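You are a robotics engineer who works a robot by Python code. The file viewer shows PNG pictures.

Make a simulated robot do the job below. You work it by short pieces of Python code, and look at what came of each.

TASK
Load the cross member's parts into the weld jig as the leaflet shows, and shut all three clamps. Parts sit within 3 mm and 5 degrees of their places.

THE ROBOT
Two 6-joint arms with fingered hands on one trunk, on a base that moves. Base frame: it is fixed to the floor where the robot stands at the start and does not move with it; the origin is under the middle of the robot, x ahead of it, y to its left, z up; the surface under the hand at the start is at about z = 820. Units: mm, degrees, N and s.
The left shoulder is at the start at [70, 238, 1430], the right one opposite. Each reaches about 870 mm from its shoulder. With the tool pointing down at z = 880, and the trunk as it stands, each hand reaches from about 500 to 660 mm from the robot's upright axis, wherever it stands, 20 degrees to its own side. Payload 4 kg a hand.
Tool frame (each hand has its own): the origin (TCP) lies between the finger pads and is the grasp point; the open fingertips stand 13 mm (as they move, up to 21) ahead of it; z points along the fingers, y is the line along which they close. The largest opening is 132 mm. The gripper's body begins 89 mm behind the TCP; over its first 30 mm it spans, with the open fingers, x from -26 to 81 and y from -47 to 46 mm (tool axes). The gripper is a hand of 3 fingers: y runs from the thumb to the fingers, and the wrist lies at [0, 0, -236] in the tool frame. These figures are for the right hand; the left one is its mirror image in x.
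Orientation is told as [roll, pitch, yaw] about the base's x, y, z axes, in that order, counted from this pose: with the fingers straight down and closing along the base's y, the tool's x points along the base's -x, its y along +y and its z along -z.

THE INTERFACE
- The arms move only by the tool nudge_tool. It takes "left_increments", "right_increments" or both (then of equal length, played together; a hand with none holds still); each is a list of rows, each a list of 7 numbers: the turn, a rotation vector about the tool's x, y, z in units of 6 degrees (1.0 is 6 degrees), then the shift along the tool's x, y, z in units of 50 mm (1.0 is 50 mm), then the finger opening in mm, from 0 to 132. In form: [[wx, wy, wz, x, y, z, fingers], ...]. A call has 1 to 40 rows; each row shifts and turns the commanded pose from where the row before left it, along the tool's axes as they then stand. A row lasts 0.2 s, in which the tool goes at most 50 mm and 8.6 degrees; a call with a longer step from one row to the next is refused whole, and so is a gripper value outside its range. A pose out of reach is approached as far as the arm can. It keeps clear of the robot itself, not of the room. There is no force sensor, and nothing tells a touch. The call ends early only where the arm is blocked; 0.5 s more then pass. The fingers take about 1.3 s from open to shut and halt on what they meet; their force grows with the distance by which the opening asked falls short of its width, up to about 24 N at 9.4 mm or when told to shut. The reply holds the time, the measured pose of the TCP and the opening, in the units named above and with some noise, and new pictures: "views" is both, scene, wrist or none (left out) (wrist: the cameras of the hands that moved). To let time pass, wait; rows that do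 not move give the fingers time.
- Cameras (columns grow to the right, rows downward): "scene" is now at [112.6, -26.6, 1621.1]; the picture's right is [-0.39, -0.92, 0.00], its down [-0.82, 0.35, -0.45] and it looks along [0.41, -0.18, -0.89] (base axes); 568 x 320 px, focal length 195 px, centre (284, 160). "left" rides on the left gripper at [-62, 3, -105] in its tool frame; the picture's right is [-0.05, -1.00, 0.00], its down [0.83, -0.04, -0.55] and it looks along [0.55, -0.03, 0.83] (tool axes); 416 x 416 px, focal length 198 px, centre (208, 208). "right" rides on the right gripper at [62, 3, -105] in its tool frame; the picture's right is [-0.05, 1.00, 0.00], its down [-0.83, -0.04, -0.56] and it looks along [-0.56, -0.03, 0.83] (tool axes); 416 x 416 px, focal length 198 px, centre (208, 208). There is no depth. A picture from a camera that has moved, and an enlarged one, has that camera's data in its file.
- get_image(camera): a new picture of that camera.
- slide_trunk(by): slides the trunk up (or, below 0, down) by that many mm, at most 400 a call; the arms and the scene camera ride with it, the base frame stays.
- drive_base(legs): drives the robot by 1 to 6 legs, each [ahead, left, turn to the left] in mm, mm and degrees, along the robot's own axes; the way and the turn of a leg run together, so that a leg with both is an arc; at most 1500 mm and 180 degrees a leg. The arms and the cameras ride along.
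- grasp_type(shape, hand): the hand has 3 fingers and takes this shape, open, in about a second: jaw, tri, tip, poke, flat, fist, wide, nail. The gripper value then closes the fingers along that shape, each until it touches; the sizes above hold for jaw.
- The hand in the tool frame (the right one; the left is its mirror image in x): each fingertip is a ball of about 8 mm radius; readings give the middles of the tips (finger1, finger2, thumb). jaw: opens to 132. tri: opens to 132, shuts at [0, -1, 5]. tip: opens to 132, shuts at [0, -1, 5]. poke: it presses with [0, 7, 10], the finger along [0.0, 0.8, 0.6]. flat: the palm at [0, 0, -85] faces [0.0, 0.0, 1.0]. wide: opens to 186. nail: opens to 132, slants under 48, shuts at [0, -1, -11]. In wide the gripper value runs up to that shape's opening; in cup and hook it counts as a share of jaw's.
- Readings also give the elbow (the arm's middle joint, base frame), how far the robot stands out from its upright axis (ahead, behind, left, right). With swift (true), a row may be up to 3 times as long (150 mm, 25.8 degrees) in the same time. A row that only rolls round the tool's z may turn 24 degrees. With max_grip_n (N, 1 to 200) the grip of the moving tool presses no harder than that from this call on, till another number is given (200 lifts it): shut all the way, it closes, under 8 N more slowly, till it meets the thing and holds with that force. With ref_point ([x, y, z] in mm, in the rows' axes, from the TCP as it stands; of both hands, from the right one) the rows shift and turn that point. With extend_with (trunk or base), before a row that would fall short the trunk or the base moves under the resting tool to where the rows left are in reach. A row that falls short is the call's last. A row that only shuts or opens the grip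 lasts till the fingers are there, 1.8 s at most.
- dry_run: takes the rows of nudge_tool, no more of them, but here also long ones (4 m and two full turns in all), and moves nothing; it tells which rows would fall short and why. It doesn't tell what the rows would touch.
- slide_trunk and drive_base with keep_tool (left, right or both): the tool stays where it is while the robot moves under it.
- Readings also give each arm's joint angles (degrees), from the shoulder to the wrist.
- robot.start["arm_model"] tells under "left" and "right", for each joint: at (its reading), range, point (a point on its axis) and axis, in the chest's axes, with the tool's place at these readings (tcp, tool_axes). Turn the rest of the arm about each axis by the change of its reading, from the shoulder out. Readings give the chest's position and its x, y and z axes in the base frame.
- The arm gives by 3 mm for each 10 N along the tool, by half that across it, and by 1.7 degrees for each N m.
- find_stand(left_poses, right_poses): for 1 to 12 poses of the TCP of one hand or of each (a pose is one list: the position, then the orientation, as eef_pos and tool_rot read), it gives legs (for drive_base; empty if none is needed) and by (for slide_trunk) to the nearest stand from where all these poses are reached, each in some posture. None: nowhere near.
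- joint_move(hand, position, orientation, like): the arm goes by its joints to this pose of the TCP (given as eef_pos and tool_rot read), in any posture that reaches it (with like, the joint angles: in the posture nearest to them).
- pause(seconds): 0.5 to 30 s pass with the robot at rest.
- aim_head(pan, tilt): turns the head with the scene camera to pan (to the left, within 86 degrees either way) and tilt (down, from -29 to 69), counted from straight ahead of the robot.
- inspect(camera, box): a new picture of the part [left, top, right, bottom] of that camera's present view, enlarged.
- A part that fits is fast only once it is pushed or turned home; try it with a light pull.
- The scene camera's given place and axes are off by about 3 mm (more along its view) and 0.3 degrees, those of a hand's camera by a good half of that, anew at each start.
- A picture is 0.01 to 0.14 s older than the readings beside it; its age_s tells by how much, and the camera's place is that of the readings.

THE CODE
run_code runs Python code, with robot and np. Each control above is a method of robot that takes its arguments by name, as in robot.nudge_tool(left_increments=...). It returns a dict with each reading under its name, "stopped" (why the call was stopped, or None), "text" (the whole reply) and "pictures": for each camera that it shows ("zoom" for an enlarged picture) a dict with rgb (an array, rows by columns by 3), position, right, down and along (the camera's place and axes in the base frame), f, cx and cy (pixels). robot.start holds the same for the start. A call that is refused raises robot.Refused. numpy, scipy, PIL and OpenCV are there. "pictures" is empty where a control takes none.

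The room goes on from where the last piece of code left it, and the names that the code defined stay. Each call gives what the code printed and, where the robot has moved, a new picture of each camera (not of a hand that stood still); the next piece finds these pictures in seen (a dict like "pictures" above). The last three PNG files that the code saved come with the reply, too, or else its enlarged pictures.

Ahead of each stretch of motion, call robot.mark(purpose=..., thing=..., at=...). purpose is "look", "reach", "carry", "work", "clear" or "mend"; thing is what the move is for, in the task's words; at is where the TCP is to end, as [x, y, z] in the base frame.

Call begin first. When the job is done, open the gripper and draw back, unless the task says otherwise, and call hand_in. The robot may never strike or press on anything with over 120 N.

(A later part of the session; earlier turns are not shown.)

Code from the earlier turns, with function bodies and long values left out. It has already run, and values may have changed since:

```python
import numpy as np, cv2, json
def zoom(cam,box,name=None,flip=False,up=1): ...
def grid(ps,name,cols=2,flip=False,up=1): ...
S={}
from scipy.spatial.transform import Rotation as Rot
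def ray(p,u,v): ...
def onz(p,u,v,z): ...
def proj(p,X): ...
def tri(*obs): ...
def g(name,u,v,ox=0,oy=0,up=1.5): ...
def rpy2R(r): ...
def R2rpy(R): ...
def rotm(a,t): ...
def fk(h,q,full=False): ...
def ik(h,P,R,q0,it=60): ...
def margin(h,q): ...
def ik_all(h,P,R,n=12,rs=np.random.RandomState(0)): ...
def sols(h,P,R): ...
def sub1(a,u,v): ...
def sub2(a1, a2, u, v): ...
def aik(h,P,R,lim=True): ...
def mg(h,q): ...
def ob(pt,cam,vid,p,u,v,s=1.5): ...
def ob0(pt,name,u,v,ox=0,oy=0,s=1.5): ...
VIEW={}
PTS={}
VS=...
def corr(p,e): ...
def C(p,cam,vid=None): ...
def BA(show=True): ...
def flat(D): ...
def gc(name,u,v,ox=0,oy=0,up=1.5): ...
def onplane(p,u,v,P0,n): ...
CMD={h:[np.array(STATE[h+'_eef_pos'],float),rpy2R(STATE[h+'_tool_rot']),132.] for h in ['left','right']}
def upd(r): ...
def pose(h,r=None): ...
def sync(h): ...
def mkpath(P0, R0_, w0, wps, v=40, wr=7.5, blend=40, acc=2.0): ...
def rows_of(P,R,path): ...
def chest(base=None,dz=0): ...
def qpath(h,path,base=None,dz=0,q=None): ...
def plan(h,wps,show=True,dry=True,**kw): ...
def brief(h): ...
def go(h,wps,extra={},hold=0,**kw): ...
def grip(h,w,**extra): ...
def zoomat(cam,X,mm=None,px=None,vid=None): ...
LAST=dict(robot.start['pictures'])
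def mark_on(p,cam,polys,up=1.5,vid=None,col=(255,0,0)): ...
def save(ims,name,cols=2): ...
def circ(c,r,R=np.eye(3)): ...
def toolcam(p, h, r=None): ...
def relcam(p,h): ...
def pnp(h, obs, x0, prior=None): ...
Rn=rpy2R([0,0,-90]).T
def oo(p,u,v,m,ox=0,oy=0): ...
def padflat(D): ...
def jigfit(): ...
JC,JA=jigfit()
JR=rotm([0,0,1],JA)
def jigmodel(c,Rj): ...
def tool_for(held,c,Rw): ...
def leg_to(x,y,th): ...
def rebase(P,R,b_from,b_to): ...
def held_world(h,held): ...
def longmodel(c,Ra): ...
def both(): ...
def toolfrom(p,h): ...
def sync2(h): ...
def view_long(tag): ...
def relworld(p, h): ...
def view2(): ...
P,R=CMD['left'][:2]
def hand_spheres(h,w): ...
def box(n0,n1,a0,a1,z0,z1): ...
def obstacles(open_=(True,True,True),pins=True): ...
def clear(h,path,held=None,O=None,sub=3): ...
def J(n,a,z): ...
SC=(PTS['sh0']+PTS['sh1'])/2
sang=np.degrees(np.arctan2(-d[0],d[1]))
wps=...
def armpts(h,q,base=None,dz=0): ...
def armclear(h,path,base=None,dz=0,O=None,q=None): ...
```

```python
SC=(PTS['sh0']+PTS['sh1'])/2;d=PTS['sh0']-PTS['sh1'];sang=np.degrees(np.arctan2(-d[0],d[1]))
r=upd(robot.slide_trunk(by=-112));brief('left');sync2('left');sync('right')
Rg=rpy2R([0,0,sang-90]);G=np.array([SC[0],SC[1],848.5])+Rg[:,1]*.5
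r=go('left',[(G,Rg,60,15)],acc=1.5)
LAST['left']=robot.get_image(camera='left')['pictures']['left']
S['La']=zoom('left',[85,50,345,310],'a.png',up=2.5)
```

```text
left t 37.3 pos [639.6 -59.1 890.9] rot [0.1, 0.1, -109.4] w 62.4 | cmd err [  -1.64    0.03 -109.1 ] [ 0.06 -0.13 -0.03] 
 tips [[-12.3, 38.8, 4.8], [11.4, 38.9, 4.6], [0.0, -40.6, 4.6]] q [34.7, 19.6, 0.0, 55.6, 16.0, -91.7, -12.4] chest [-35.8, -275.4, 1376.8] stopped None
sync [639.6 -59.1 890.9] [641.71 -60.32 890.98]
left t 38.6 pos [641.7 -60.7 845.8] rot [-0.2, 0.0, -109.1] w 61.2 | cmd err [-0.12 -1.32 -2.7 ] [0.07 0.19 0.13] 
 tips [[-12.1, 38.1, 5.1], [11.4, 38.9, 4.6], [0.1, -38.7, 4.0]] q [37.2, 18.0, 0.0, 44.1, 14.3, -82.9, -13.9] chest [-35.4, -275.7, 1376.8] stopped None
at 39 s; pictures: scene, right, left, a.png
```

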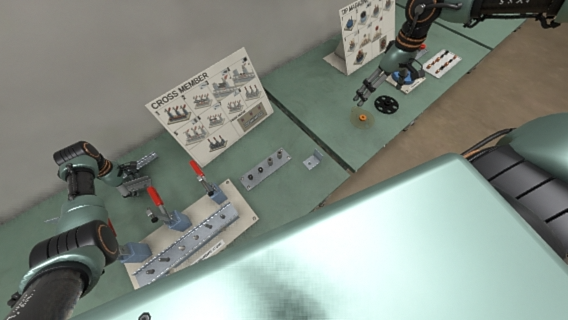

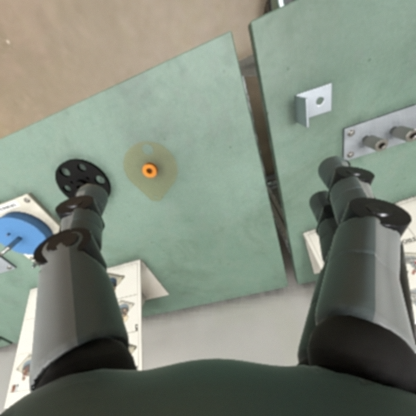

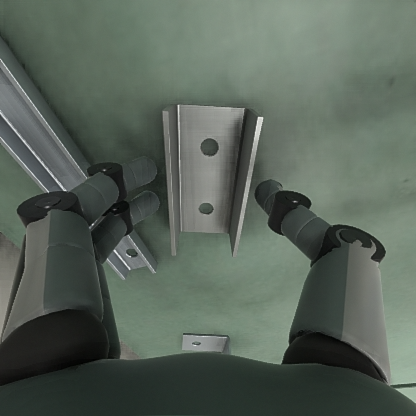

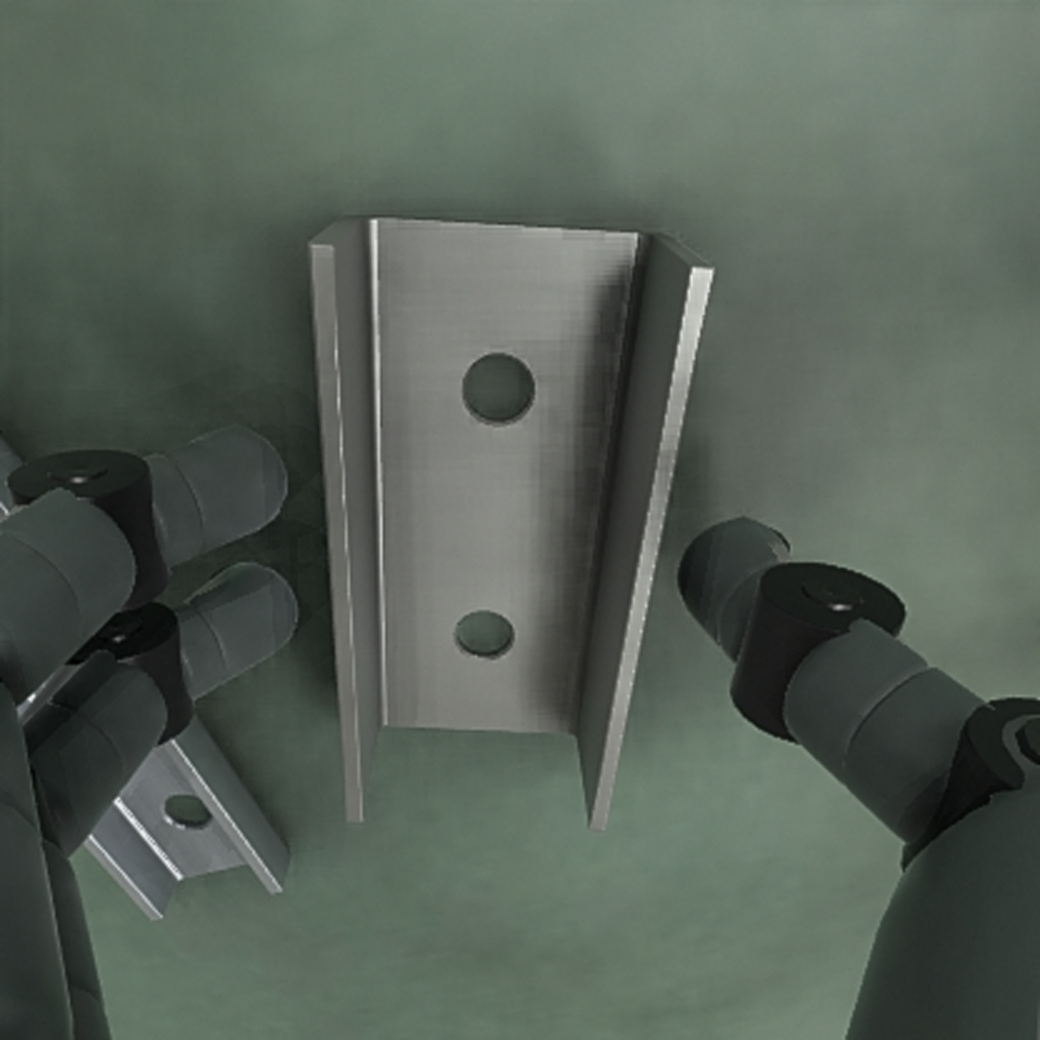

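```python
SM=[(0,-24,0),(0,24,0),(23.7,-47.7,26.8),(-23.7,-47.7,26.8),(23.7,47.7,26.8),(-23.7,47.7,26.8)]
def pnp_short(p,px,up,h='left'):
    return pnp(h,[(p,u/up,v/up,m) for (u,v),m in zip(px,SM) if u is not None],(np.array([0,0,25.]),Rn),[10,10,10,5,5,5])
px=[(499,389),(485,634.5),(310,245),(714,268),(346,821),(605,829)]
HS=pnp_short(S['La'],px,2.5)
for n,uv in zip(['sh1','sh0','sc3','sc2','sc0','sc1'],px): ob(n,'left','left6',S['La'],uv[0]/2.5,uv[1]/2.5,.6)
ob('th0','left','left6',S['La'],188/2.5,812/2.5,.6)
BA(['sh','sc']);print(VIEW['left6'],toolfrom(S['La'],'left')[0])
HS=pnp_short(S['La'],px,2.5)
```

```text
pnp [ 1.65 -1.11 23.22 -0.22 -0.02  0.17] sd [0.32 0.26 0.53 0.67 0.49 0.2 ] res [-0.09  0.35 -0.42  0.52 -0.21 -0.37  0.15  0.15  0.51 -0.48  0.09 -0.06]
scene [-0.16 -4.28  2.36 -0.1  -0.49 -0.12] +- [1.91 2.1  1.45 0.14 0.12 0.09]
left [ 1.06  0.79  0.63 -0.05 -0.04 -0.03] +- [0.91 0.9  0.93 0.11 0.11 0.11]
right [-0.83  0.33 -0.51 -0.02  0.02 -0.07] +- [1.43 1.18 1.85 0.14 0.14 0.13]
rms 0.3440770756355817 bad []
sc0 [679.87 -21.74 849.42] [0.94 0.83 1.03]
sc1 [635.03  -6.48 849.5 ] [0.87 0.8  1.03]
sc2 [603.53 -96.62 850.02] [0.87 0.81 1.09]
sc3 [ 648.06 -112.03  849.66] [1.06 0.83 2.33]
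sh0 [649.42 -36.65 822.53] [0.9  0.8  1.05]
sh1 [633.64 -82.   822.6 ] [0.9  0.8  1.07]
[ 0.64 -0.4  -0.2   0.   -0.   -0.  ] [643.45 -60.93 845.95]
pnp [ 1.44 -1.23 23.22 -0.25 -0.01  0.16] sd [0.32 0.26 0.53 0.67 0.49 0.2 ] res [-0.09  0.35 -0.42  0.52 -0.21 -0.37  0.15  0.15  0.51 -0.48  0.09 -0.06]
at 39 s; pictures: none, as the robot has not moved
```

```python
r=grip('left',0)
robot.mark(purpose='carry',thing='short channel',at=[297.,-135.,920.])
r=upd(robot.slide_trunk(by=113));brief('left');sync2('left');sync('right')
S['La']=zoom('left',[85,50,345,310],'a.png',up=2.5)
```

```text
left t 40.1 pos [641.8 -60.7 845.7] rot [-0.1, 0.0, -109.1] w 43.1 | cmd err [-0.02 -1.32 -2.8 ] [0.03 0.09 0.13] 
 tips [[-11.7, 28.8, 5.3], [12.2, 28.6, 5.1], [0.2, -29.0, 3.5]] q [37.1, 18.0, 0.0, 44.2, 14.3, -82.8, -13.9] chest [-35.4, -275.5, 1376.8] stopped None
left t 42.1 pos [642.6 -60.9 959. ] rot [-0.2, 0.0, -109.1] w 43.1 | cmd err [  0.78  -1.52 110.5 ] [0.07 0.19 0.13] 
 tips [[-11.7, 28.8, 5.3], [12.2, 28.6, 5.1], [0.2, -29.0, 3.5]] q [37.2, 18.0, 0.0, 43.9, 14.3, -82.6, -14.0] chest [-35.0, -275.5, 1491.1] stopped None
sync [642.6 -60.9 959. ] [644.19 -62.32 958.88]
at 42 s; pictures: scene, right, left, a.png
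```

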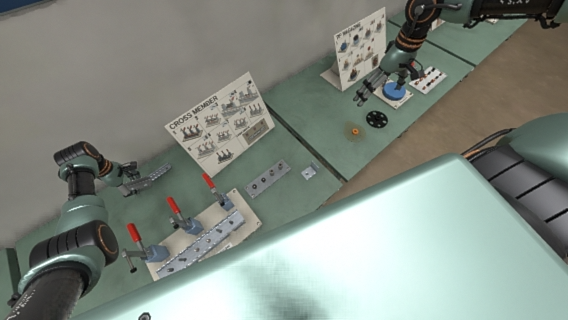

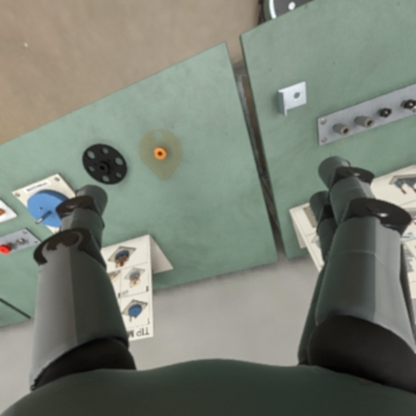

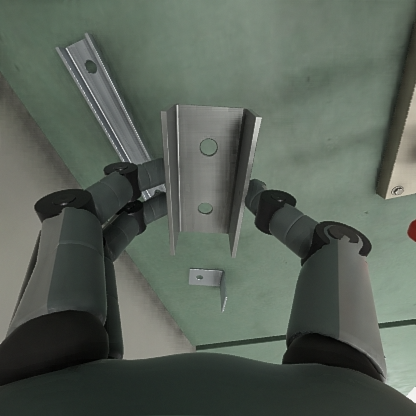

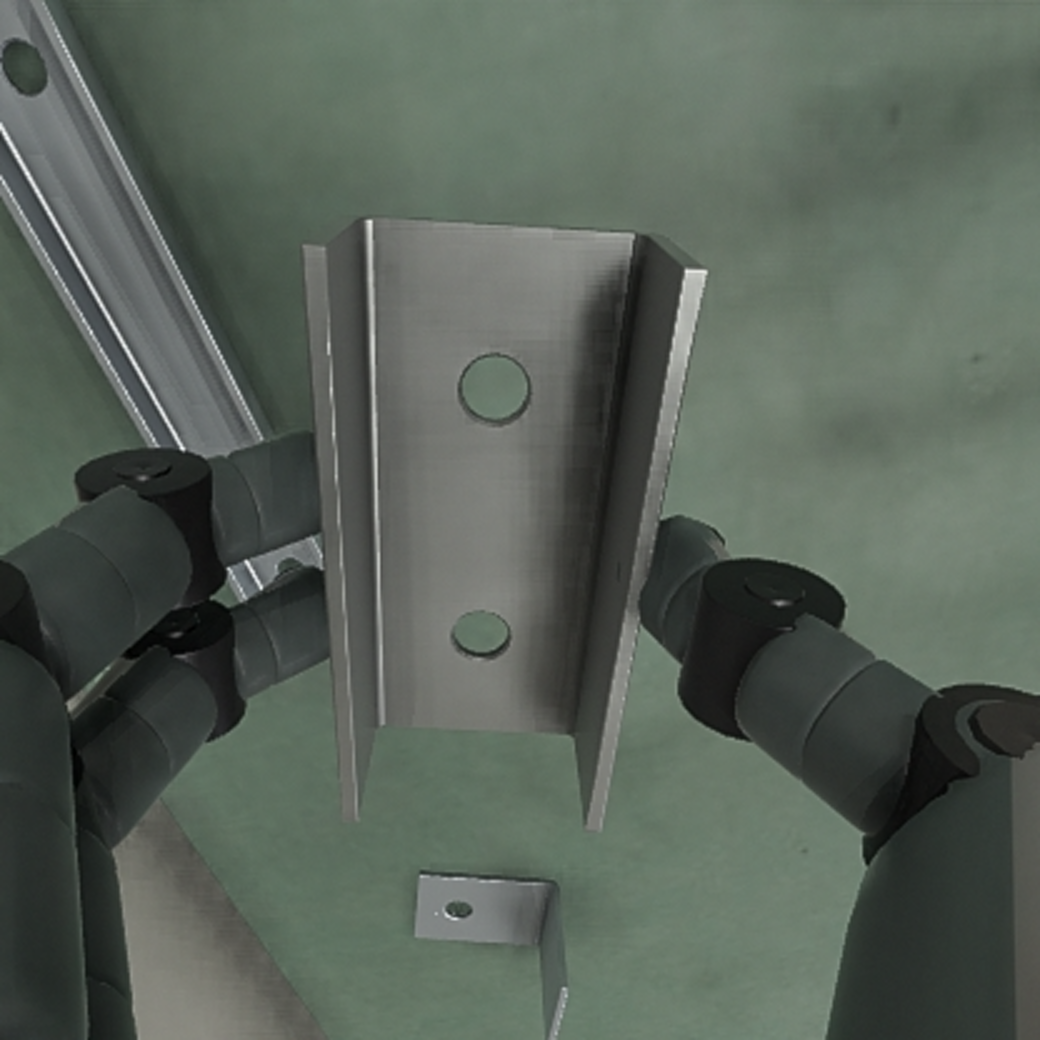

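```python
px=[(494.5,389),(481,634.5),(303,245),(708,270),(343,821),(601,830)]
HS=pnp_short(S['La'],px,2.5)
def heldsp(held,pts,r=1.5): return np.array([np.r_[held[0]+held[1]@np.array(p,float),r] for p in pts])
hs=heldsp(HS,[(x,y,z) for x in(-22.5,0,22.5) for y in np.linspace(-47,47,9) for z in (-1.5,12,25.5)])
Pb,Rb=tool_for(HS,J(0.5,0,927),JR)
wps=[(J(255,75,1008),[0,0,-97],0),(J(100,74,1008),Rb,0),(J(10,72,1005),Rb,0,35),(J(-16,35,985),Rb,0,30),(J(-10,0,966),Rb,0,25),(Pb,Rb,0,12)]
path,rows=plan('left',wps,v=42);clear('left',path,hs);armclear('left',path)
```

```text
pnp [ 1.45 -0.54 23.06 -0.1  -0.19  0.16] sd [0.32 0.26 0.53 0.67 0.49 0.2 ] res [ 0.02  0.47 -0.23  0.58 -0.18 -0.03  0.23 -0.21  0.06 -0.48  0.05 -0.25]
[635. -62. 964.] [  -0.    0. -108.] 0 ([37.0, 18.0, 0.0, 44.0, 14.0, -83.0, -13.0], 32)
[608. -63. 978.] [  -0.    0. -104.] 0 ([29.0, 19.0, 0.0, 59.0, 16.0, -90.0, -6.0], 25)
[572. -64. 996.] [  -0.    0. -100.] 0 ([21.0, 20.0, 0.0, 75.0, 19.0, -97.0, 3.0], 18)
[ 534.  -64. 1006.] [ -0.   0. -97.] 0 ([14.0, 22.0, 0.0, 87.0, 22.0, -101.0, 10.0], 14)
[ 493.  -63. 1008.] [ -0.   0. -95.] 0 ([6.0, 24.0, 0.0, 97.0, 24.0, -103.0, 16.0], 12)
[ 452.  -63. 1008.] [ -0.   0. -93.] 0 ([-1.0, 25.0, 0.0, 105.0, 26.0, -103.0, 22.0], 12)
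[ 412.  -62. 1008.] [ -0.   0. -92.] 0 ([-9.0, 27.0, 0.0, 113.0, 27.0, -102.0, 27.0], 13)
[ 375.  -62. 1007.] [ -0.   0. -91.] 0 ([-15.0, 28.0, 0.0, 119.0, 27.0, -101.0, 30.0], 14)
[ 341.  -62. 1006.] [ -0.   0. -91.] 0 ([-22.0, 29.0, 0.0, 125.0, 27.0, -99.0, 33.0], 16)
[ 312.  -68. 1002.] [ -0.   0. -91.] 0 ([-27.0, 26.0, 0.0, 128.0, 23.0, -99.0, 33.0], 16)
[292. -85. 993.] [ -0.   0. -91.] 0 ([-29.0, 17.0, 0.0, 129.0, 15.0, -99.0, 28.0], 15)
[ 285. -106.  981.] [ -0.   0. -91.] 0 ([-28.0, 8.0, 0.0, 128.0, 7.0, -99.0, 22.0], 16)
[ 286. -125.  970.] [ -0.   0. -91.] 0 ([-27.0, 1.0, 0.0, 125.0, 1.0, -98.0, 18.0], 17)
[ 291. -134.  959.] [ -0.   0. -91.] 0 ([-26.0, -1.0, 0.0, 122.0, -1.0, -97.0, 16.0], 18)
[ 296. -136.  952.] [ -0.   0. -91.] 0 ([-25.0, -1.0, 0.0, 120.0, -1.0, -96.0, 16.0], 19)
[ 298. -136.  950.] [ -0.   0. -91.] 0 ([-24.0, -1.0, 0.0, 120.0, -1.0, -95.0, 16.0], 20)
every row is in reach
left fingertips at the last pose, as now bent (base frame): [[324.0, -147.0, 945.0], [325.0, -123.0, 945.0], [266.0, -134.0, 945.0]]
clear [('pad1', (8.3, 12)), ('held-pin75', (8.5, 12)), ('spin1', (10.6, 12)), ('arm1', (15.0, 15)), ('held-handle0', (15.4, 3)), ('plate1', (16.7, 15))]
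arm [('pad1', (98.4, 15)), ('pad0', (98.7, 3)), ('arm1', (102.0, 15))] last q [-24.  -1.   0. 120.  -1. -95.  16.] elbow [  -4.19  -41.05 1186.94]
at 42 s; pictures: scene
```

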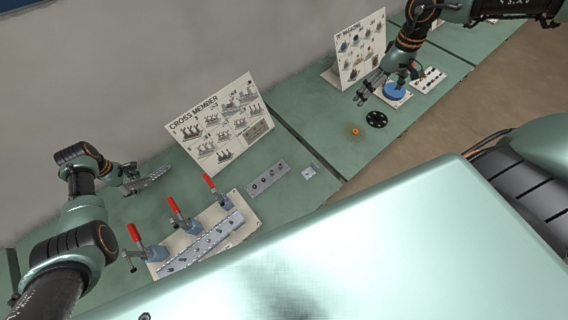

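```python
wps=[(J(255,75,1008),[0,0,-97],0),(J(100,74,1008),Rb,0),(J(2,72,1005),Rb,0,35),(J(-20,32,988),Rb,0,26),(J(-12,-1,968),Rb,0,22),(Pb,Rb,0,11)]
r=go('left',wps,v=42,hold=1);sync2('left')
def view3():
    S['La']=zoom('left',[165,105,255,195]);S['Lb']=zoom('left',[160,165,250,255]);S['Lc']=zoom('left',[140,0,290,150]);S['Ld']=zoom('left',[130,195,280,345])
    grid([S[k] for k in ['La','Lb','Lc','Ld']],'a.png',up=1.5)
view3()
```

```text
left t 45.8 pos [ 294.5 -134.9  950.4] rot [0.2, 0.2, -91.2] w 42.6 | cmd err [-3.12  0.92  0.34] [ 0.   -0.3  -0.25] 
 tips [[-11.7, 28.8, 5.3], [12.2, 28.6, 5.1], [0.2, -29.0, 3.5]] q [-26.4, -0.7, 0.0, 121.2, -0.9, -94.6, 16.5] chest [-36.0, -274.6, 1489.8] stopped None
sync [ 294.5 -134.9  950.4] [ 296.3  -134.43  951.24]
at 46 s; pictures: scene, left, a.png
```

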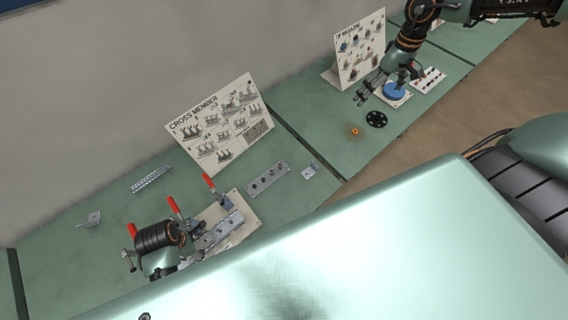

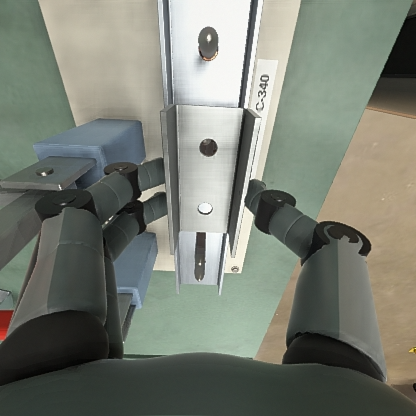

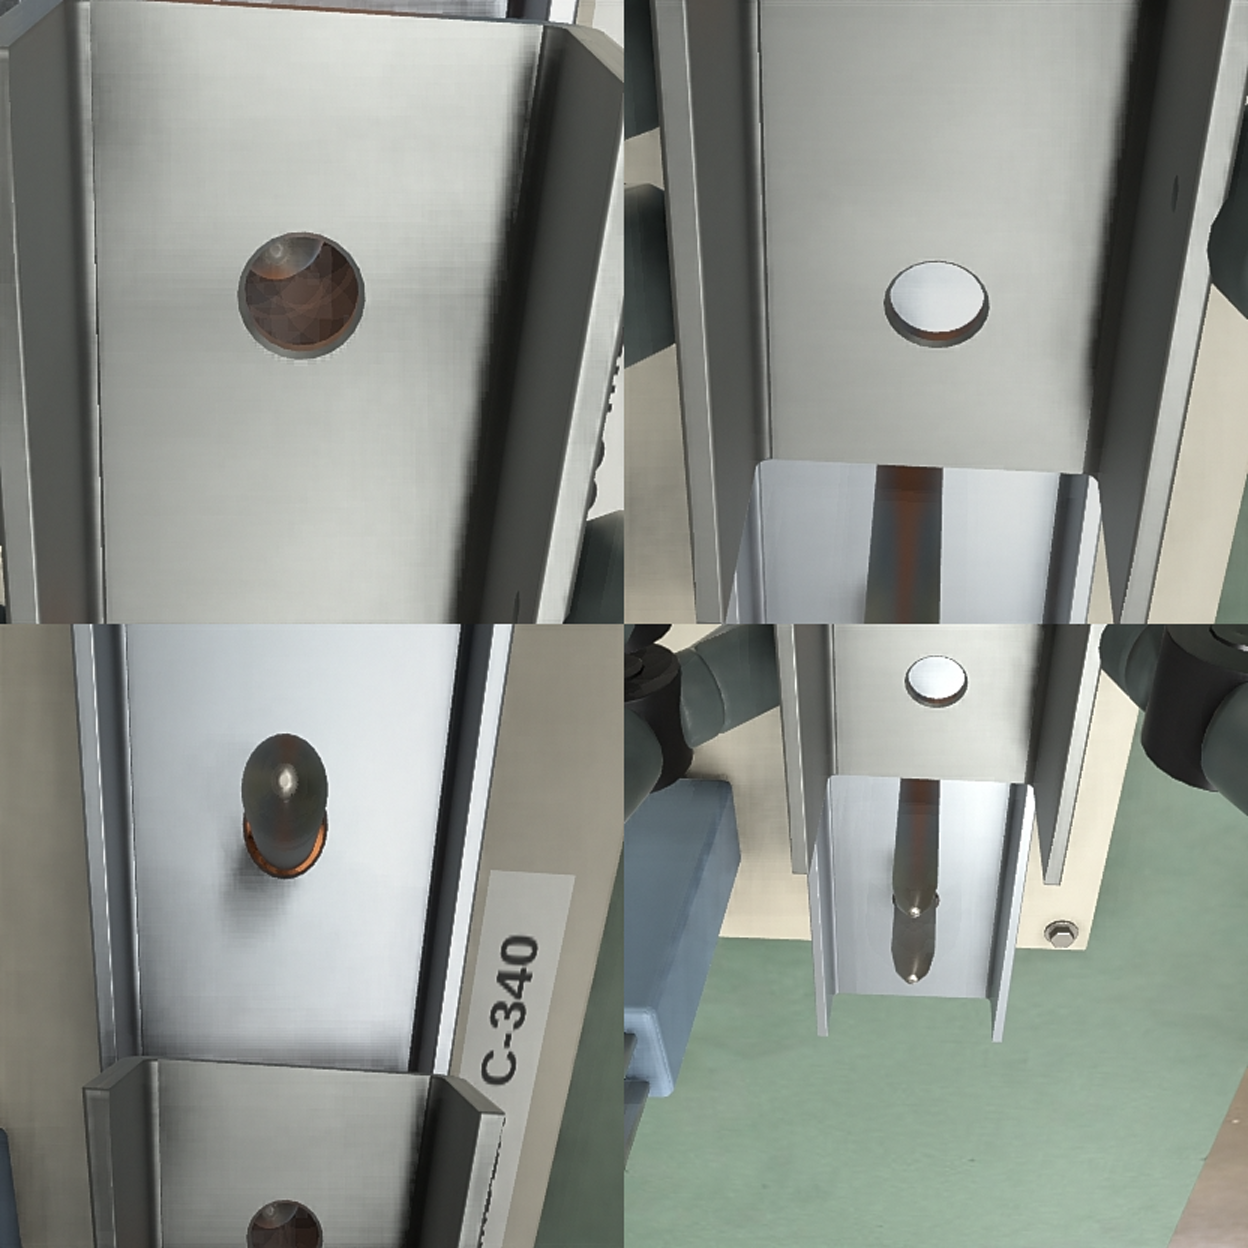

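```python
def jig_in_tool(h,obs,prior=(5,5,3,.15,.15,1)):
    P,R=CMD[h][:2]
    return pnp(h,obs,(R.T@(JC+[0,0,3]-P),R.T@JR),list(prior))
def relerr(Jt,held):
    # where the held part is in the jig frame (origin: long channel's floor top)
    t=Jt[1].T@(held[0]-Jt[0]);e=Rot.from_matrix(Jt[1].T@held[1]).as_euler('xyz',degrees=True);print('part in jig frame',t,e);return t,e
HS=pnp('left',[oo(S['La'],301,295.5,SM[0]),oo(S['Lb'],936.5,304,SM[1],624),oo(S['Lc'],84,1089,SM[2],0,624),oo(S['Lc'],505,1114,SM[3],0,624),oo(S['Ld'],793,873,SM[4],624,624),oo(S['Ld'],1060,885,SM[5],624,624)],HS,[3,3,3,3,3,3])
obs=[oo(S['Lc'],286,779,(0,-75,47.5),0,624),oo(S['Lc'],285.5,829,(0,-75,0),0,624),oo(S['La'],276,250,(0,-24,25.4)),oo(S['Ld'],915,913,(0,75,47.3),624,624),oo(S['Ld'],912,980,(0,125,26.8),624,624),oo(S['Ld'],818,1036,(28,170,15),624,624),oo(S['Ld'],1002,1041,(-28,170,15),624,624)]
Jt=jig_in_tool('left',obs);t,e=relerr(Jt,HS)
```

```text
pnp [ 1.57 -0.46 23.19  0.42 -0.14 -0.06] sd [0.17 0.1  0.3  0.31 0.26 0.11] res [ 0.25  0.36 -0.17  0.65 -0.4  -0.32  0.18  0.04 -0.15 -0.38  0.3  -0.89]
pnp [-0.19  1.85 57.34 -0.04  0.08 -0.12] sd [0.1  0.11 0.27 0.13 0.1  0.07] res [-0.22  0.38  0.15 -0.54  0.19 -0.06 -0.37  0.48  0.25 -0.43  0.02 -0.3  -0.02  0.23]
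part in jig frame [-2.42  1.69 34.15] [-0.2   0.14 -0.32]
at 46 s; pictures: none, as the robot has not moved
```

```python
P,R=CMD['left'][:2]
dl=JR@np.array([2.2,-1.6,0]);R2=rotm([0,0,1],0.25)@R
r=go('left',[(P+dl+[0,0,-2],R2,0,5),(P+dl+[0,0,-29.7],R2,0,7)],acc=1)
view3()
```

```text
left t 47.3 pos [ 296.9 -135.6  920.5] rot [0.2, 0.2, -90.7] w 42.6 | cmd err [-0.67  0.71 -0.62] [-0.01  0.03  0.25] 
 tips [[-11.7, 28.8, 5.3], [12.2, 28.6, 5.1], [0.2, -29.0, 3.5]] q [-25.6, -0.7, 0.0, 115.3, -0.9, -89.5, 17.1] chest [-36.1, -274.9, 1489.9] stopped None
at 47 s; pictures: scene, left, a.png
```

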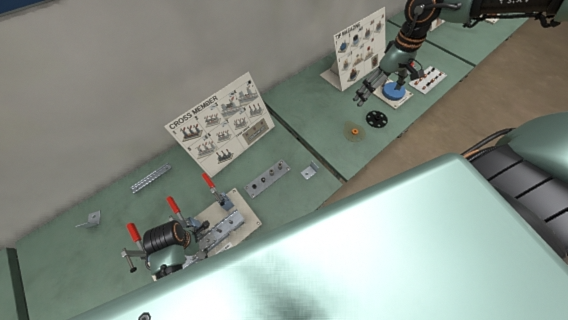

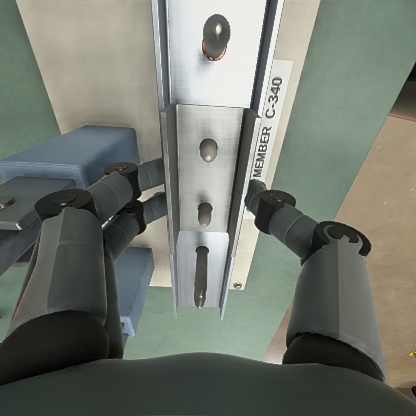

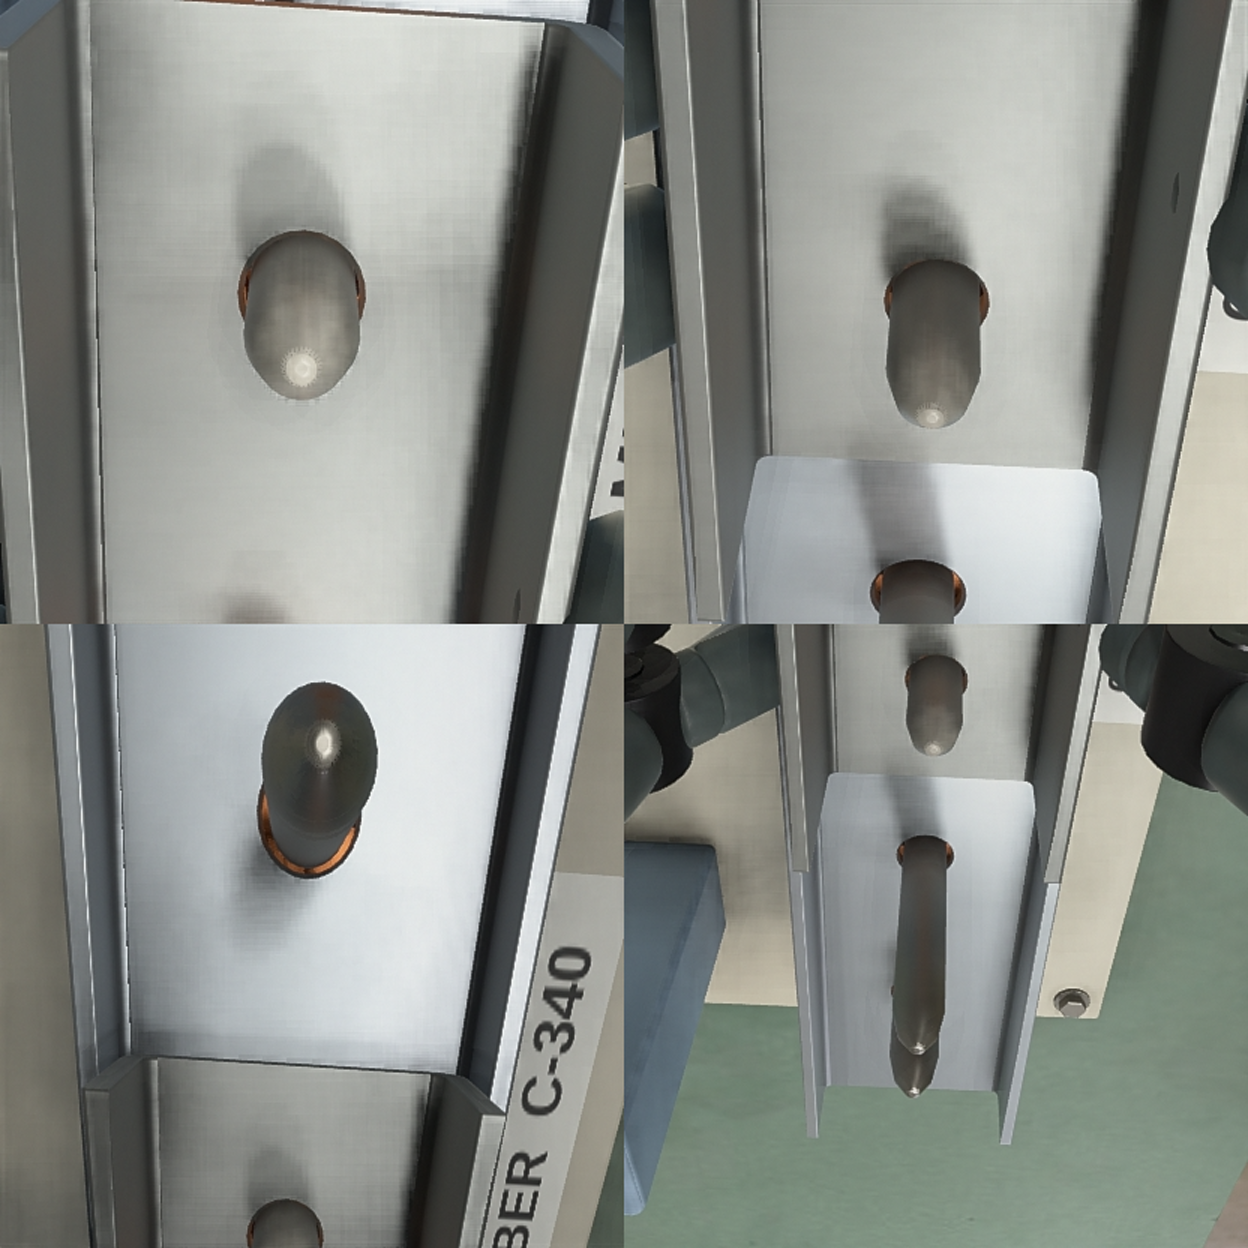

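```python
HS=pnp('left',[oo(S['La'],301.5,293.5,SM[0]),oo(S['Lb'],936.5,301,SM[1],624),oo(S['Lc'],84,1089,SM[2],0,624),oo(S['Lc'],505,1114,SM[3],0,624),oo(S['Ld'],793,871,SM[4],624,624),oo(S['Ld'],1060,883,SM[5],624,624)],HS,[3,3,3,3,3,3])
obs=[oo(S['Lc'],324,744,(0,-75,47.5),0,624),oo(S['La'],301,369,(0,-24,25.4)),oo(S['Lb'],932,418,(0,24,25.4),624),oo(S['Ld'],925.5,854,(0,75,0),624,624),oo(S['Ld'],917,1050,(0,75,47.3),624,624),oo(S['Ld'],914,1094,(0,125,26.8),624,624),oo(S['Ld'],808,1137,(28,170,15),624,624),oo(S['Ld'],1010,1144,(-28,170,15),624,624)]
Jt=jig_in_tool('left',obs);t,e=relerr(Jt,HS)
```

```text
pnp [ 1.42 -0.47 23.4   0.04 -0.3   0.01] sd [0.17 0.1  0.3  0.31 0.25 0.11] res [ 0.09  0.4  -0.06  0.75 -0.42 -0.41  0.27  0.04  0.08 -0.48  0.07 -0.88]
pnp [ 1.18 -0.45 27.86 -0.    0.12  0.1 ] sd [0.09 0.1  0.19 0.13 0.09 0.06] res [-0.44 -0.2   0.5   0.08  0.1   0.42 -0.3   1.    0.58  0.   -0.65 -1.28 -0.48 -0.15  0.32 -0.3 ]
part in jig frame [-0.04  0.23  4.46] [-0.55  0.14  0.15]
at 47 s; pictures: none, as the robot has not moved
```

```python
def best_q(h,P,R,base,cz):
    c=np.array([base[0]+3,base[1],cz]);Rc=rotm([0,0,1],base[2])
    s=[q for q in aik(h,Rc.T@(np.array(P,float)-c),Rc.T@R) if q[5]<0 and abs(q[4])<120]
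    if not s: return -1,None
    def m(q): return min(margin(h,q),q[3]-25)
    q=max(s,key=m);return m(q),q
TS=(PTS['th0']+PTS['th1'])/2
keys={'n1':([371,-421,848],[0,0,59]),'s2':([368,-572,868],[0,0,59]),'s2up':([368,-572,920],[0,0,45]),'pinL':(J(0,75,920),[0,0,-1]),'pinLup':(J(0,75,980),[0,0,-1]),'mid':(J(0,0,975),[0,0,89]),'front':(J(-40,-150,985),[0,0,10]),
      'strap':([TS[0],TS[1],832],[0,0,91.5]),'br2':([263,-695,865],[0,-20,3]),'br2p':(J(0,-166,935),[0,-20,-1])}
print(rpy2R([0,-20,0])[:,2])
for base in [(0,110,0),(30,120,0),(0,80,10),(30,80,10),(0,60,15),(30,60,15),(20,100,10),(20,100,5),(0,40,20),(-20,60,20),(40,120,5)]:
    out=[]
    for k,(P_,r_) in keys.items():
        for cz in [1490,1460,1430,1400,1370,1340,1310,1280,1250]:
            m,q=best_q('right',P_,rpy2R(r_),base,cz)
            if m>=(8 if k in('strap','n1','s2','br2') else 0): break
        out.append('%s %d/%d'%(k,m,cz-1490))
    print(base,' '.join(out))
S['lf4']=zoom('scene',[205,70,265,110],'a.png',up=2)
```

```text
[ 0.34  0.   -0.94]
(0, 110, 0) n1 11/-60 s2 2/-240 s2up 3/-60 pinL 6/0 pinLup 1/0 mid -1/-240 front 22/0 strap -1/-240 br2 8/-180 br2p 22/0
(30, 120, 0) n1 8/-30 s2 -1/-240 s2up 4/-60 pinL 7/0 pinLup 2/0 mid -1/-240 front 12/0 strap -1/-240 br2 -1/-240 br2p 15/0
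(0, 80, 10) n1 16/0 s2 -1/-240 s2up 6/0 pinL 10/0 pinLup 5/0 mid 8/0 front -1/-240 strap -1/-240 br2 -1/-240 br2p 6/0
(30, 80, 10) n1 18/0 s2 -1/-240 s2up 8/0 pinL 7/0 pinLup 1/0 mid 8/0 front -1/-240 strap -3/-240 br2 -1/-240 br2p 1/0
(0, 60, 15) n1 23/0 s2 -1/-240 s2up 12/0 pinL 10/0 pinLup 5/0 mid 14/0 front -1/-240 strap -2/-240 br2 -1/-240 br2p 1/0
(30, 60, 15) n1 25/0 s2 -1/-240 s2up 12/0 pinL 7/0 pinLup 0/0 mid 11/0 front -1/-240 strap 0/-240 br2 -1/-240 br2p -1/-240
(20, 100, 10) n1 14/0 s2 -1/-240 s2up 1/0 pinL 13/0 pinLup 10/0 mid 13/0 front -1/-240 strap -5/-240 br2 -1/-240 br2p -1/-240
(20, 100, 5) n1 10/0 s2 -1/-240 s2up 1/0 pinL 8/0 pinLup 3/0 mid 2/0 front -1/-240 strap -1/-240 br2 -1/-240 br2p 9/0
(0, 40, 20) n1 30/0 s2 -1/-240 s2up 13/0 pinL 10/0 pinLup 6/0 mid 13/0 front -1/-240 strap 0/-240 br2 -1/-240 br2p -1/-240
(-20, 60, 20) n1 23/0 s2 -1/-240 s2up 8/0 pinL 18/0 pinLup 16/0 mid 14/0 front -1/-240 strap -2/-240 br2 -1/-240 br2p -1/-240
(40, 120, 5) n1 8/0 s2 -1/-240 s2up 2/-30 pinL 12/0 pinLup 8/0 mid 7/0 front -1/-240 strap -6/-240 br2 -1/-240 br2p 2/0
at 47 s; pictures: a.png
```

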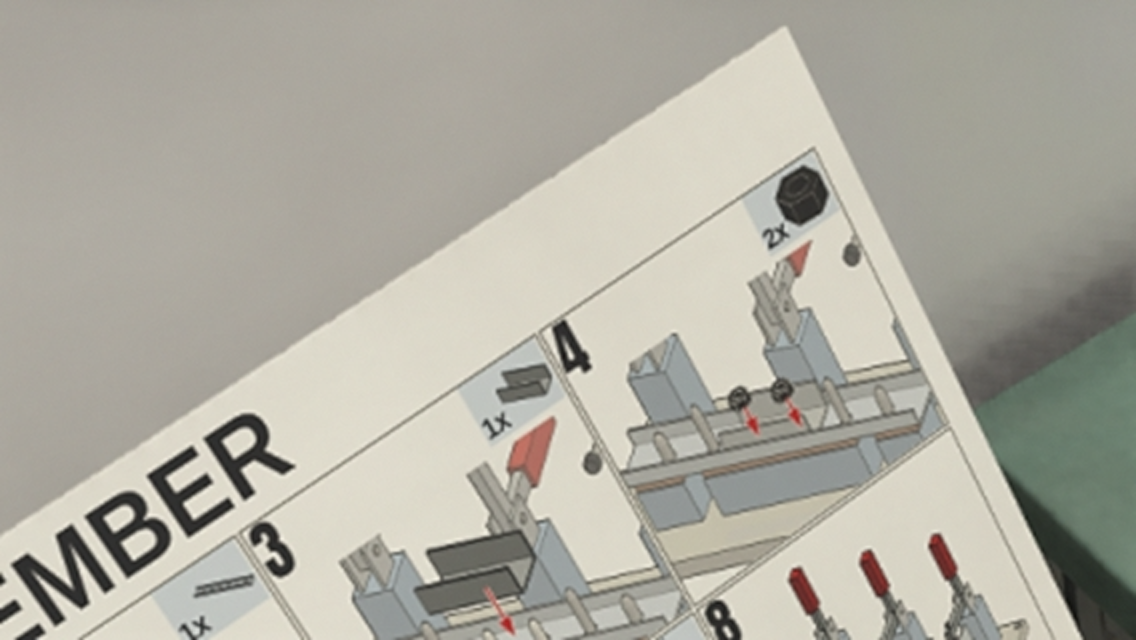

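```python
S['col']=zoom('left',[296,0,416,220],'a.png',up=2)
p=C(S['L_4a'],'left')
full=seen['left'];print(full['position'])
print('table edge',[onz(C(full,'left'),u,v,820) for u,v in [(412,3),(300,260)]])
for base in [(30,80,10),(0,60,20),(0,50,30),(60,90,10)]:
    c=np.array([base[0]+3,base[1],0]);Rc=rotm([0,0,1],base[2]);print(base)
    for k,cz in [('n1',1490),('s2',1490),('s2',1430),('pinLup',1490),('front',1490),('strap',1300),('br2',1430),('br2p',1490)]:
        P_,r_=keys[k]
        print('  ',k,cz,[np.round(q).astype(int).tolist() for q in aik('right',Rc.T@(np.array(P_,float)-c-[0,0,cz]),Rc.T@rpy2R(r_))])
```

```text
[ 299.3 -198.9 1025. ]
table edge [array([ 151.81, -247.04,  820.  ]), array([150.91,  29.12, 820.  ])]
(30, 80, 10)
   n1 1490 [[-23, 46, 0, 74, 53, -56, -153], [-23, 46, 0, 74, -127, 56, 27]]
   s2 1490 [[-7, 52, 0, 37, 71, -56, 171], [-7, 52, 0, 37, -109, 56, -9]]
   s2 1430 [[-26, 64, 0, 57, 83, -54, -176], [-26, 64, 0, 57, -97, 54, 4]]
   pinLup 1490 [[-34, -22, 0, 129, -18, -94, -92], [-34, -22, 0, 129, 162, 94, 88]]
   front 1490 []
   strap 1300 [[64, 4, 0, 9, 2, -73, -176], [62, 4, 0, 13, 2, -75, -176]]
   br2 1430 []
   br2p 1490 [[-65, 59, 0, 119, 5, -35, -25]]
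(0, 60, 20)
   n1 1490 [[-35, 52, 0, 74, 62, -47, -146], [-35, 52, 0, 74, -118, 47, 34]]
   s2 1490 [[-22, 55, 0, 38, 87, -50, 173], [-22, 55, 0, 38, -93, 50, -7]]
   s2 1430 [[-47, 70, 0, 58, 107, -42, -178], [-47, 70, 0, 58, -73, 42, 2]]
   pinLup 1490 [[-33, -10, 0, 130, -8, -97, -75]]
   front 1490 []
   strap 1300 [[54, 14, 0, 27, 8, -82, -174]]
   br2 1430 []
   br2p 1490 []
(0, 50, 30)
   n1 1490 [[-51, 56, 0, 75, 75, -33, -142], [-51, 56, 0, 75, -105, 33, 38]]
   s2 1490 [[-38, 55, 0, 36, 110, -43, 166], [-38, 55, 0, 36, -70, 43, -14]]
   s2 1430 []
   pinLup 1490 [[-40, 3, 0, 134, 2, -94, -57]]
   front 1490 []
   strap 1300 [[37, 27, 0, 50, 21, -91, -168], [37, 27, 0, 50, -159, 91, 12]]
   br2 1430 []
   br2p 1490 []
(60, 90, 10)
   n1 1490 [[-29, 49, 0, 76, 56, -52, -153], [-29, 49, 0, 76, -124, 52, 27]]
   s2 1490 [[-14, 53, 0, 39, 77, -53, 170], [-14, 53, 0, 39, -103, 53, -10]]
   s2 1430 [[-35, 67, 0, 59, 91, -49, -178], [-35, 67, 0, 59, -89, 49, 2]]
   pinLup 1490 [[-40, -22, 0, 132, -17, -90, -94], [-40, -22, 0, 132, 163, 90, 86]]
   front 1490 []
   strap 1300 [[45, 5, 0, 45, 4, -90, -175]]
   br2 1430 []
   br2p 1490 []
at 47 s; pictures: a.png
```

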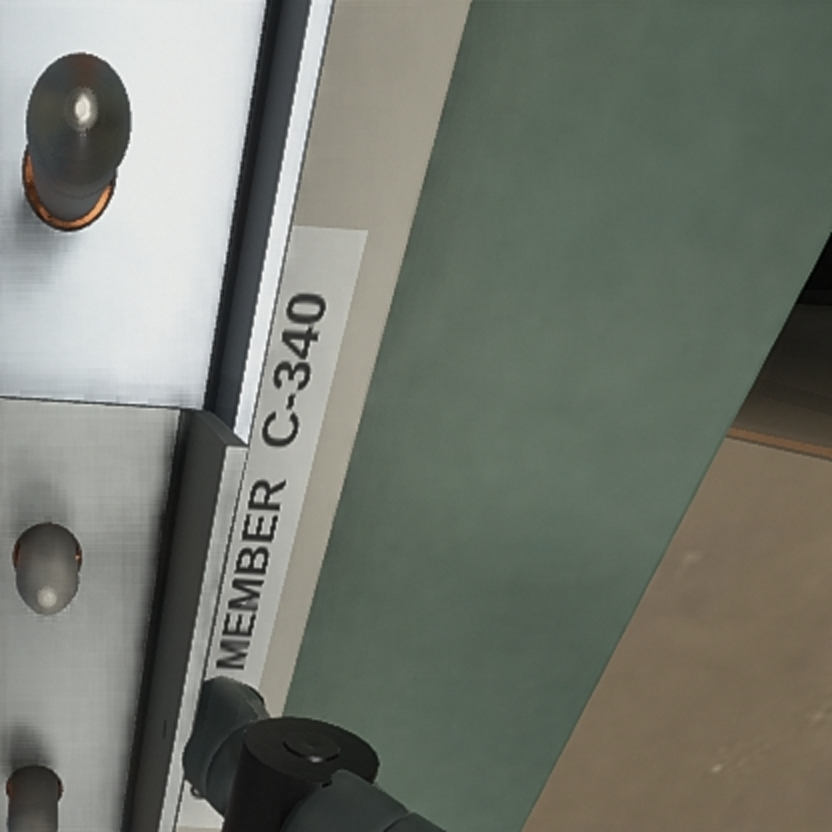

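```python
def best_q(h,P,R,base,cz):
    c=np.array([base[0]+3,base[1],cz]);Rc=rotm([0,0,1],base[2])
    s=[q for q in aik(h,Rc.T@(np.array(P,float)-c),Rc.T@R) if q[5]<0]
    if not s: return -9,None
    def m(q): return min(margin(h,q),(q[3]-24)/2)
    q=max(s,key=m);return m(q),q
K2={'n1':([371,-421,848],[0,0,-61]),'s2':([368,-572,868],[0,0,-61]),'pinL':(J(0,75,920),[0,0,-1]),'pinLup':(J(0,75,975),[0,0,-1]),'pinRup':(J(0,-75,975),[0,0,-1]),'front':(J(-30,-150,975),[0,0,-10]),'f2':(J(-20,-230,950),[0,0,-25])}
K2={k:(np.array(p,float),rpy2R(r_)) for k,(p,r_) in K2.items()}
res=[]
for bx in (-60,-40,-20,0,20):
    for th in (-5,0,5,10,15):
        for by in (50,70,90,110,130):
            for cz in (1490,1470,1450,1430):
                ms_=[]
                for k in ('pinLup','s2','front','pinRup','f2','n1'):
                    ms_.append(best_q('right',*K2[k],(bx,by,th),cz)[0])
                    if ms_[-1]<2: break
                res.append((min(ms_),bx,by,th,cz,np.round(ms_).tolist()))
for x in sorted(res,reverse=True)[:12]: print(x)
```

```text
(np.float64(2.929792058859789), -60, 50, 10, 1470, [3.0, 3.0, 21.0, 17.0, 19.0, 22.0])
(1.9732310622042633, -40, 130, 5, 1430, [2.0])
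(np.float64(1.9486775768608453), -60, 70, 10, 1450, [7.0, 2.0])
(1.937669734889937, -40, 130, -5, 1470, [2.0])
(1.9329659106067538, -60, 90, 15, 1430, [2.0])
(1.8201260600941396, 0, 110, 0, 1490, [2.0])
(1.7609659784379232, -60, 130, -5, 1450, [2.0])
(np.float64(1.6968975548579124), -40, 50, 10, 1490, [2.0, 2.0])
(np.float64(1.689905109894525), 0, 110, 15, 1450, [9.0, 2.0])
(1.686415974920692, -60, 130, 10, 1430, [2.0])
(1.6851582863146177, -40, 110, 0, 1450, [2.0])
(np.float64(1.6707912391536155), 0, 110, 10, 1450, [9.0, 2.0])
at 47 s; pictures: none, as the robot has not moved
```

```python
res=[]
for bx in (-80,-60,-40,-20,0):
    for th in (-5,0,5,10,15,20):
        for by in (30,50,70,90,110,130):
            b=(bx,by,th);m1=[]
            for k in ('pinLup','front','pinRup','f2'):
                m1.append(best_q('right',*K2[k],b,1490)[0])
                if m1[-1]<7: break
            if min(m1)<7: continue
            cz2=[cz for cz in range(1490,1330,-20) if best_q('right',*K2['s2'],b,cz)[0]>=6]
            cz1=[cz for cz in range(1490,1330,-20) if best_q('right',np.array([370,-471,848.]),K2['s2'][1],b,cz)[0]>=6]
            if cz2: res.append((cz2[0],cz1[0] if cz1 else 0,round(min(m1)),b,np.round(m1).tolist()))
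for x in sorted(res,reverse=True)[:25]: print(x)
```

```text
(1450, 1490, 9, (-80, 30, 15), [9.0, 24.0, 21.0, 19.0])
(1450, 1490, 8, (-40, 70, 10), [8.0, 22.0, 23.0, 15.0])
(1430, 1490, 13, (-80, 50, 15), [13.0, 23.0, 25.0, 14.0])
(1430, 1490, 10, (-60, 70, 10), [10.0, 25.0, 23.0, 23.0])
(1410, 1490, 12, (-80, 70, 10), [12.0, 28.0, 21.0, 29.0])
(1410, 1490, 10, (-20, 110, 5), [10.0, 23.0, 24.0, 21.0])
(1410, 1490, 9, (0, 110, 5), [9.0, 15.0, 22.0, 11.0])
(1410, 1490, 9, (-40, 90, 10), [13.0, 17.0, 24.0, 9.0])
(1390, 1490, 13, (-60, 90, 10), [13.0, 24.0, 26.0, 20.0])
(1390, 1470, 12, (-40, 110, 5), [12.0, 28.0, 24.0, 28.0])
(1390, 1470, 8, (0, 130, 0), [8.0, 27.0, 24.0, 29.0])
(1390, 1470, 8, (-60, 90, 5), [8.0, 29.0, 19.0, 36.0])
(1370, 1470, 14, (-20, 130, 5), [14.0, 18.0, 25.0, 19.0])
(1370, 1470, 13, (-60, 110, 10), [13.0, 19.0, 27.0, 17.0])
(1370, 1470, 13, (-80, 90, 10), [13.0, 30.0, 24.0, 27.0])
(1370, 1450, 9, (-80, 90, 5), [9.0, 32.0, 18.0, 37.0])
(1350, 1470, 9, (-20, 130, 0), [9.0, 30.0, 22.0, 36.0])
(1350, 1450, 13, (-40, 130, 5), [13.0, 26.0, 27.0, 27.0])
(1350, 1450, 13, (-60, 110, 5), [13.0, 31.0, 22.0, 35.0])
(1350, 1450, 12, (-80, 110, 10), [12.0, 26.0, 28.0, 25.0])
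at 47 s; pictures: none, as the robot has not moved
```

```python
P,R=CMD['left'][:2]
r=upd(robot.nudge_tool(left_increments=[[0,0,0,0,0,0.8/50,0]]));CMD['left'][0]=P+[0,0,-.8]
robot.mark(purpose='clear',thing='short channel',at=J(-45,15,985).tolist())
r=grip('left',57)
wps=[(P+[-1,0,22],None,57,18),(J(-45,15,985),[0,0,-91],57,30)]
path,rows=plan('left',wps,show=False);clear('left',path)
r=go('left',wps)
S['La']=zoom('left',[60,0,330,270],'a.png',up=2)
S['sa']=zoom('scene',[165,205,265,262],'b.png',up=2)
```

```text
left t 48.7 pos [ 297.5 -136.2  918.7] rot [0.2, 0.3, -90.7] w 57.2 | cmd err [-0.07  0.11 -1.62] [0.09 0.03 0.25] 
 tips [[-12.0, 36.5, 4.8], [12.5, 36.6, 5.2], [-0.1, -38.3, 3.9]] q [-25.6, -0.6, 0.0, 115.0, -0.9, -89.3, 17.1] chest [-36.4, -275.0, 1489.8] stopped None
every row is in reach
left fingertips at the last pose, as now bent (base frame): [[289.0, -131.0, 979.0], [289.0, -107.0, 978.0], [214.0, -118.0, 980.0]]
clear [('plate1', (5.4, 0)), ('post1', (5.5, 0)), ('pad1', (9.5, 0)), ('spin1', (9.5, 0)), ('arm1', (12.8, 0)), ('handle1', (34.5, 0))]
left t 50.4 pos [ 250.7 -117.9  983.9] rot [-0.1, 0.1, -90.7] w 57.3 | cmd err [-1.17  0.5  -1.1 ] [0.1 0.1 0.3] 
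 tips [[-12.0, 36.5, 4.8], [12.5, 36.6, 5.2], [-0.1, -38.3, 3.9]] q [-35.2, 0.6, 0.0, 132.2, 0.6, -96.9, 17.8] chest [-36.5, -274.8, 1489.8] stopped None
at 50 s; pictures: scene, left, a.png, b.png
```

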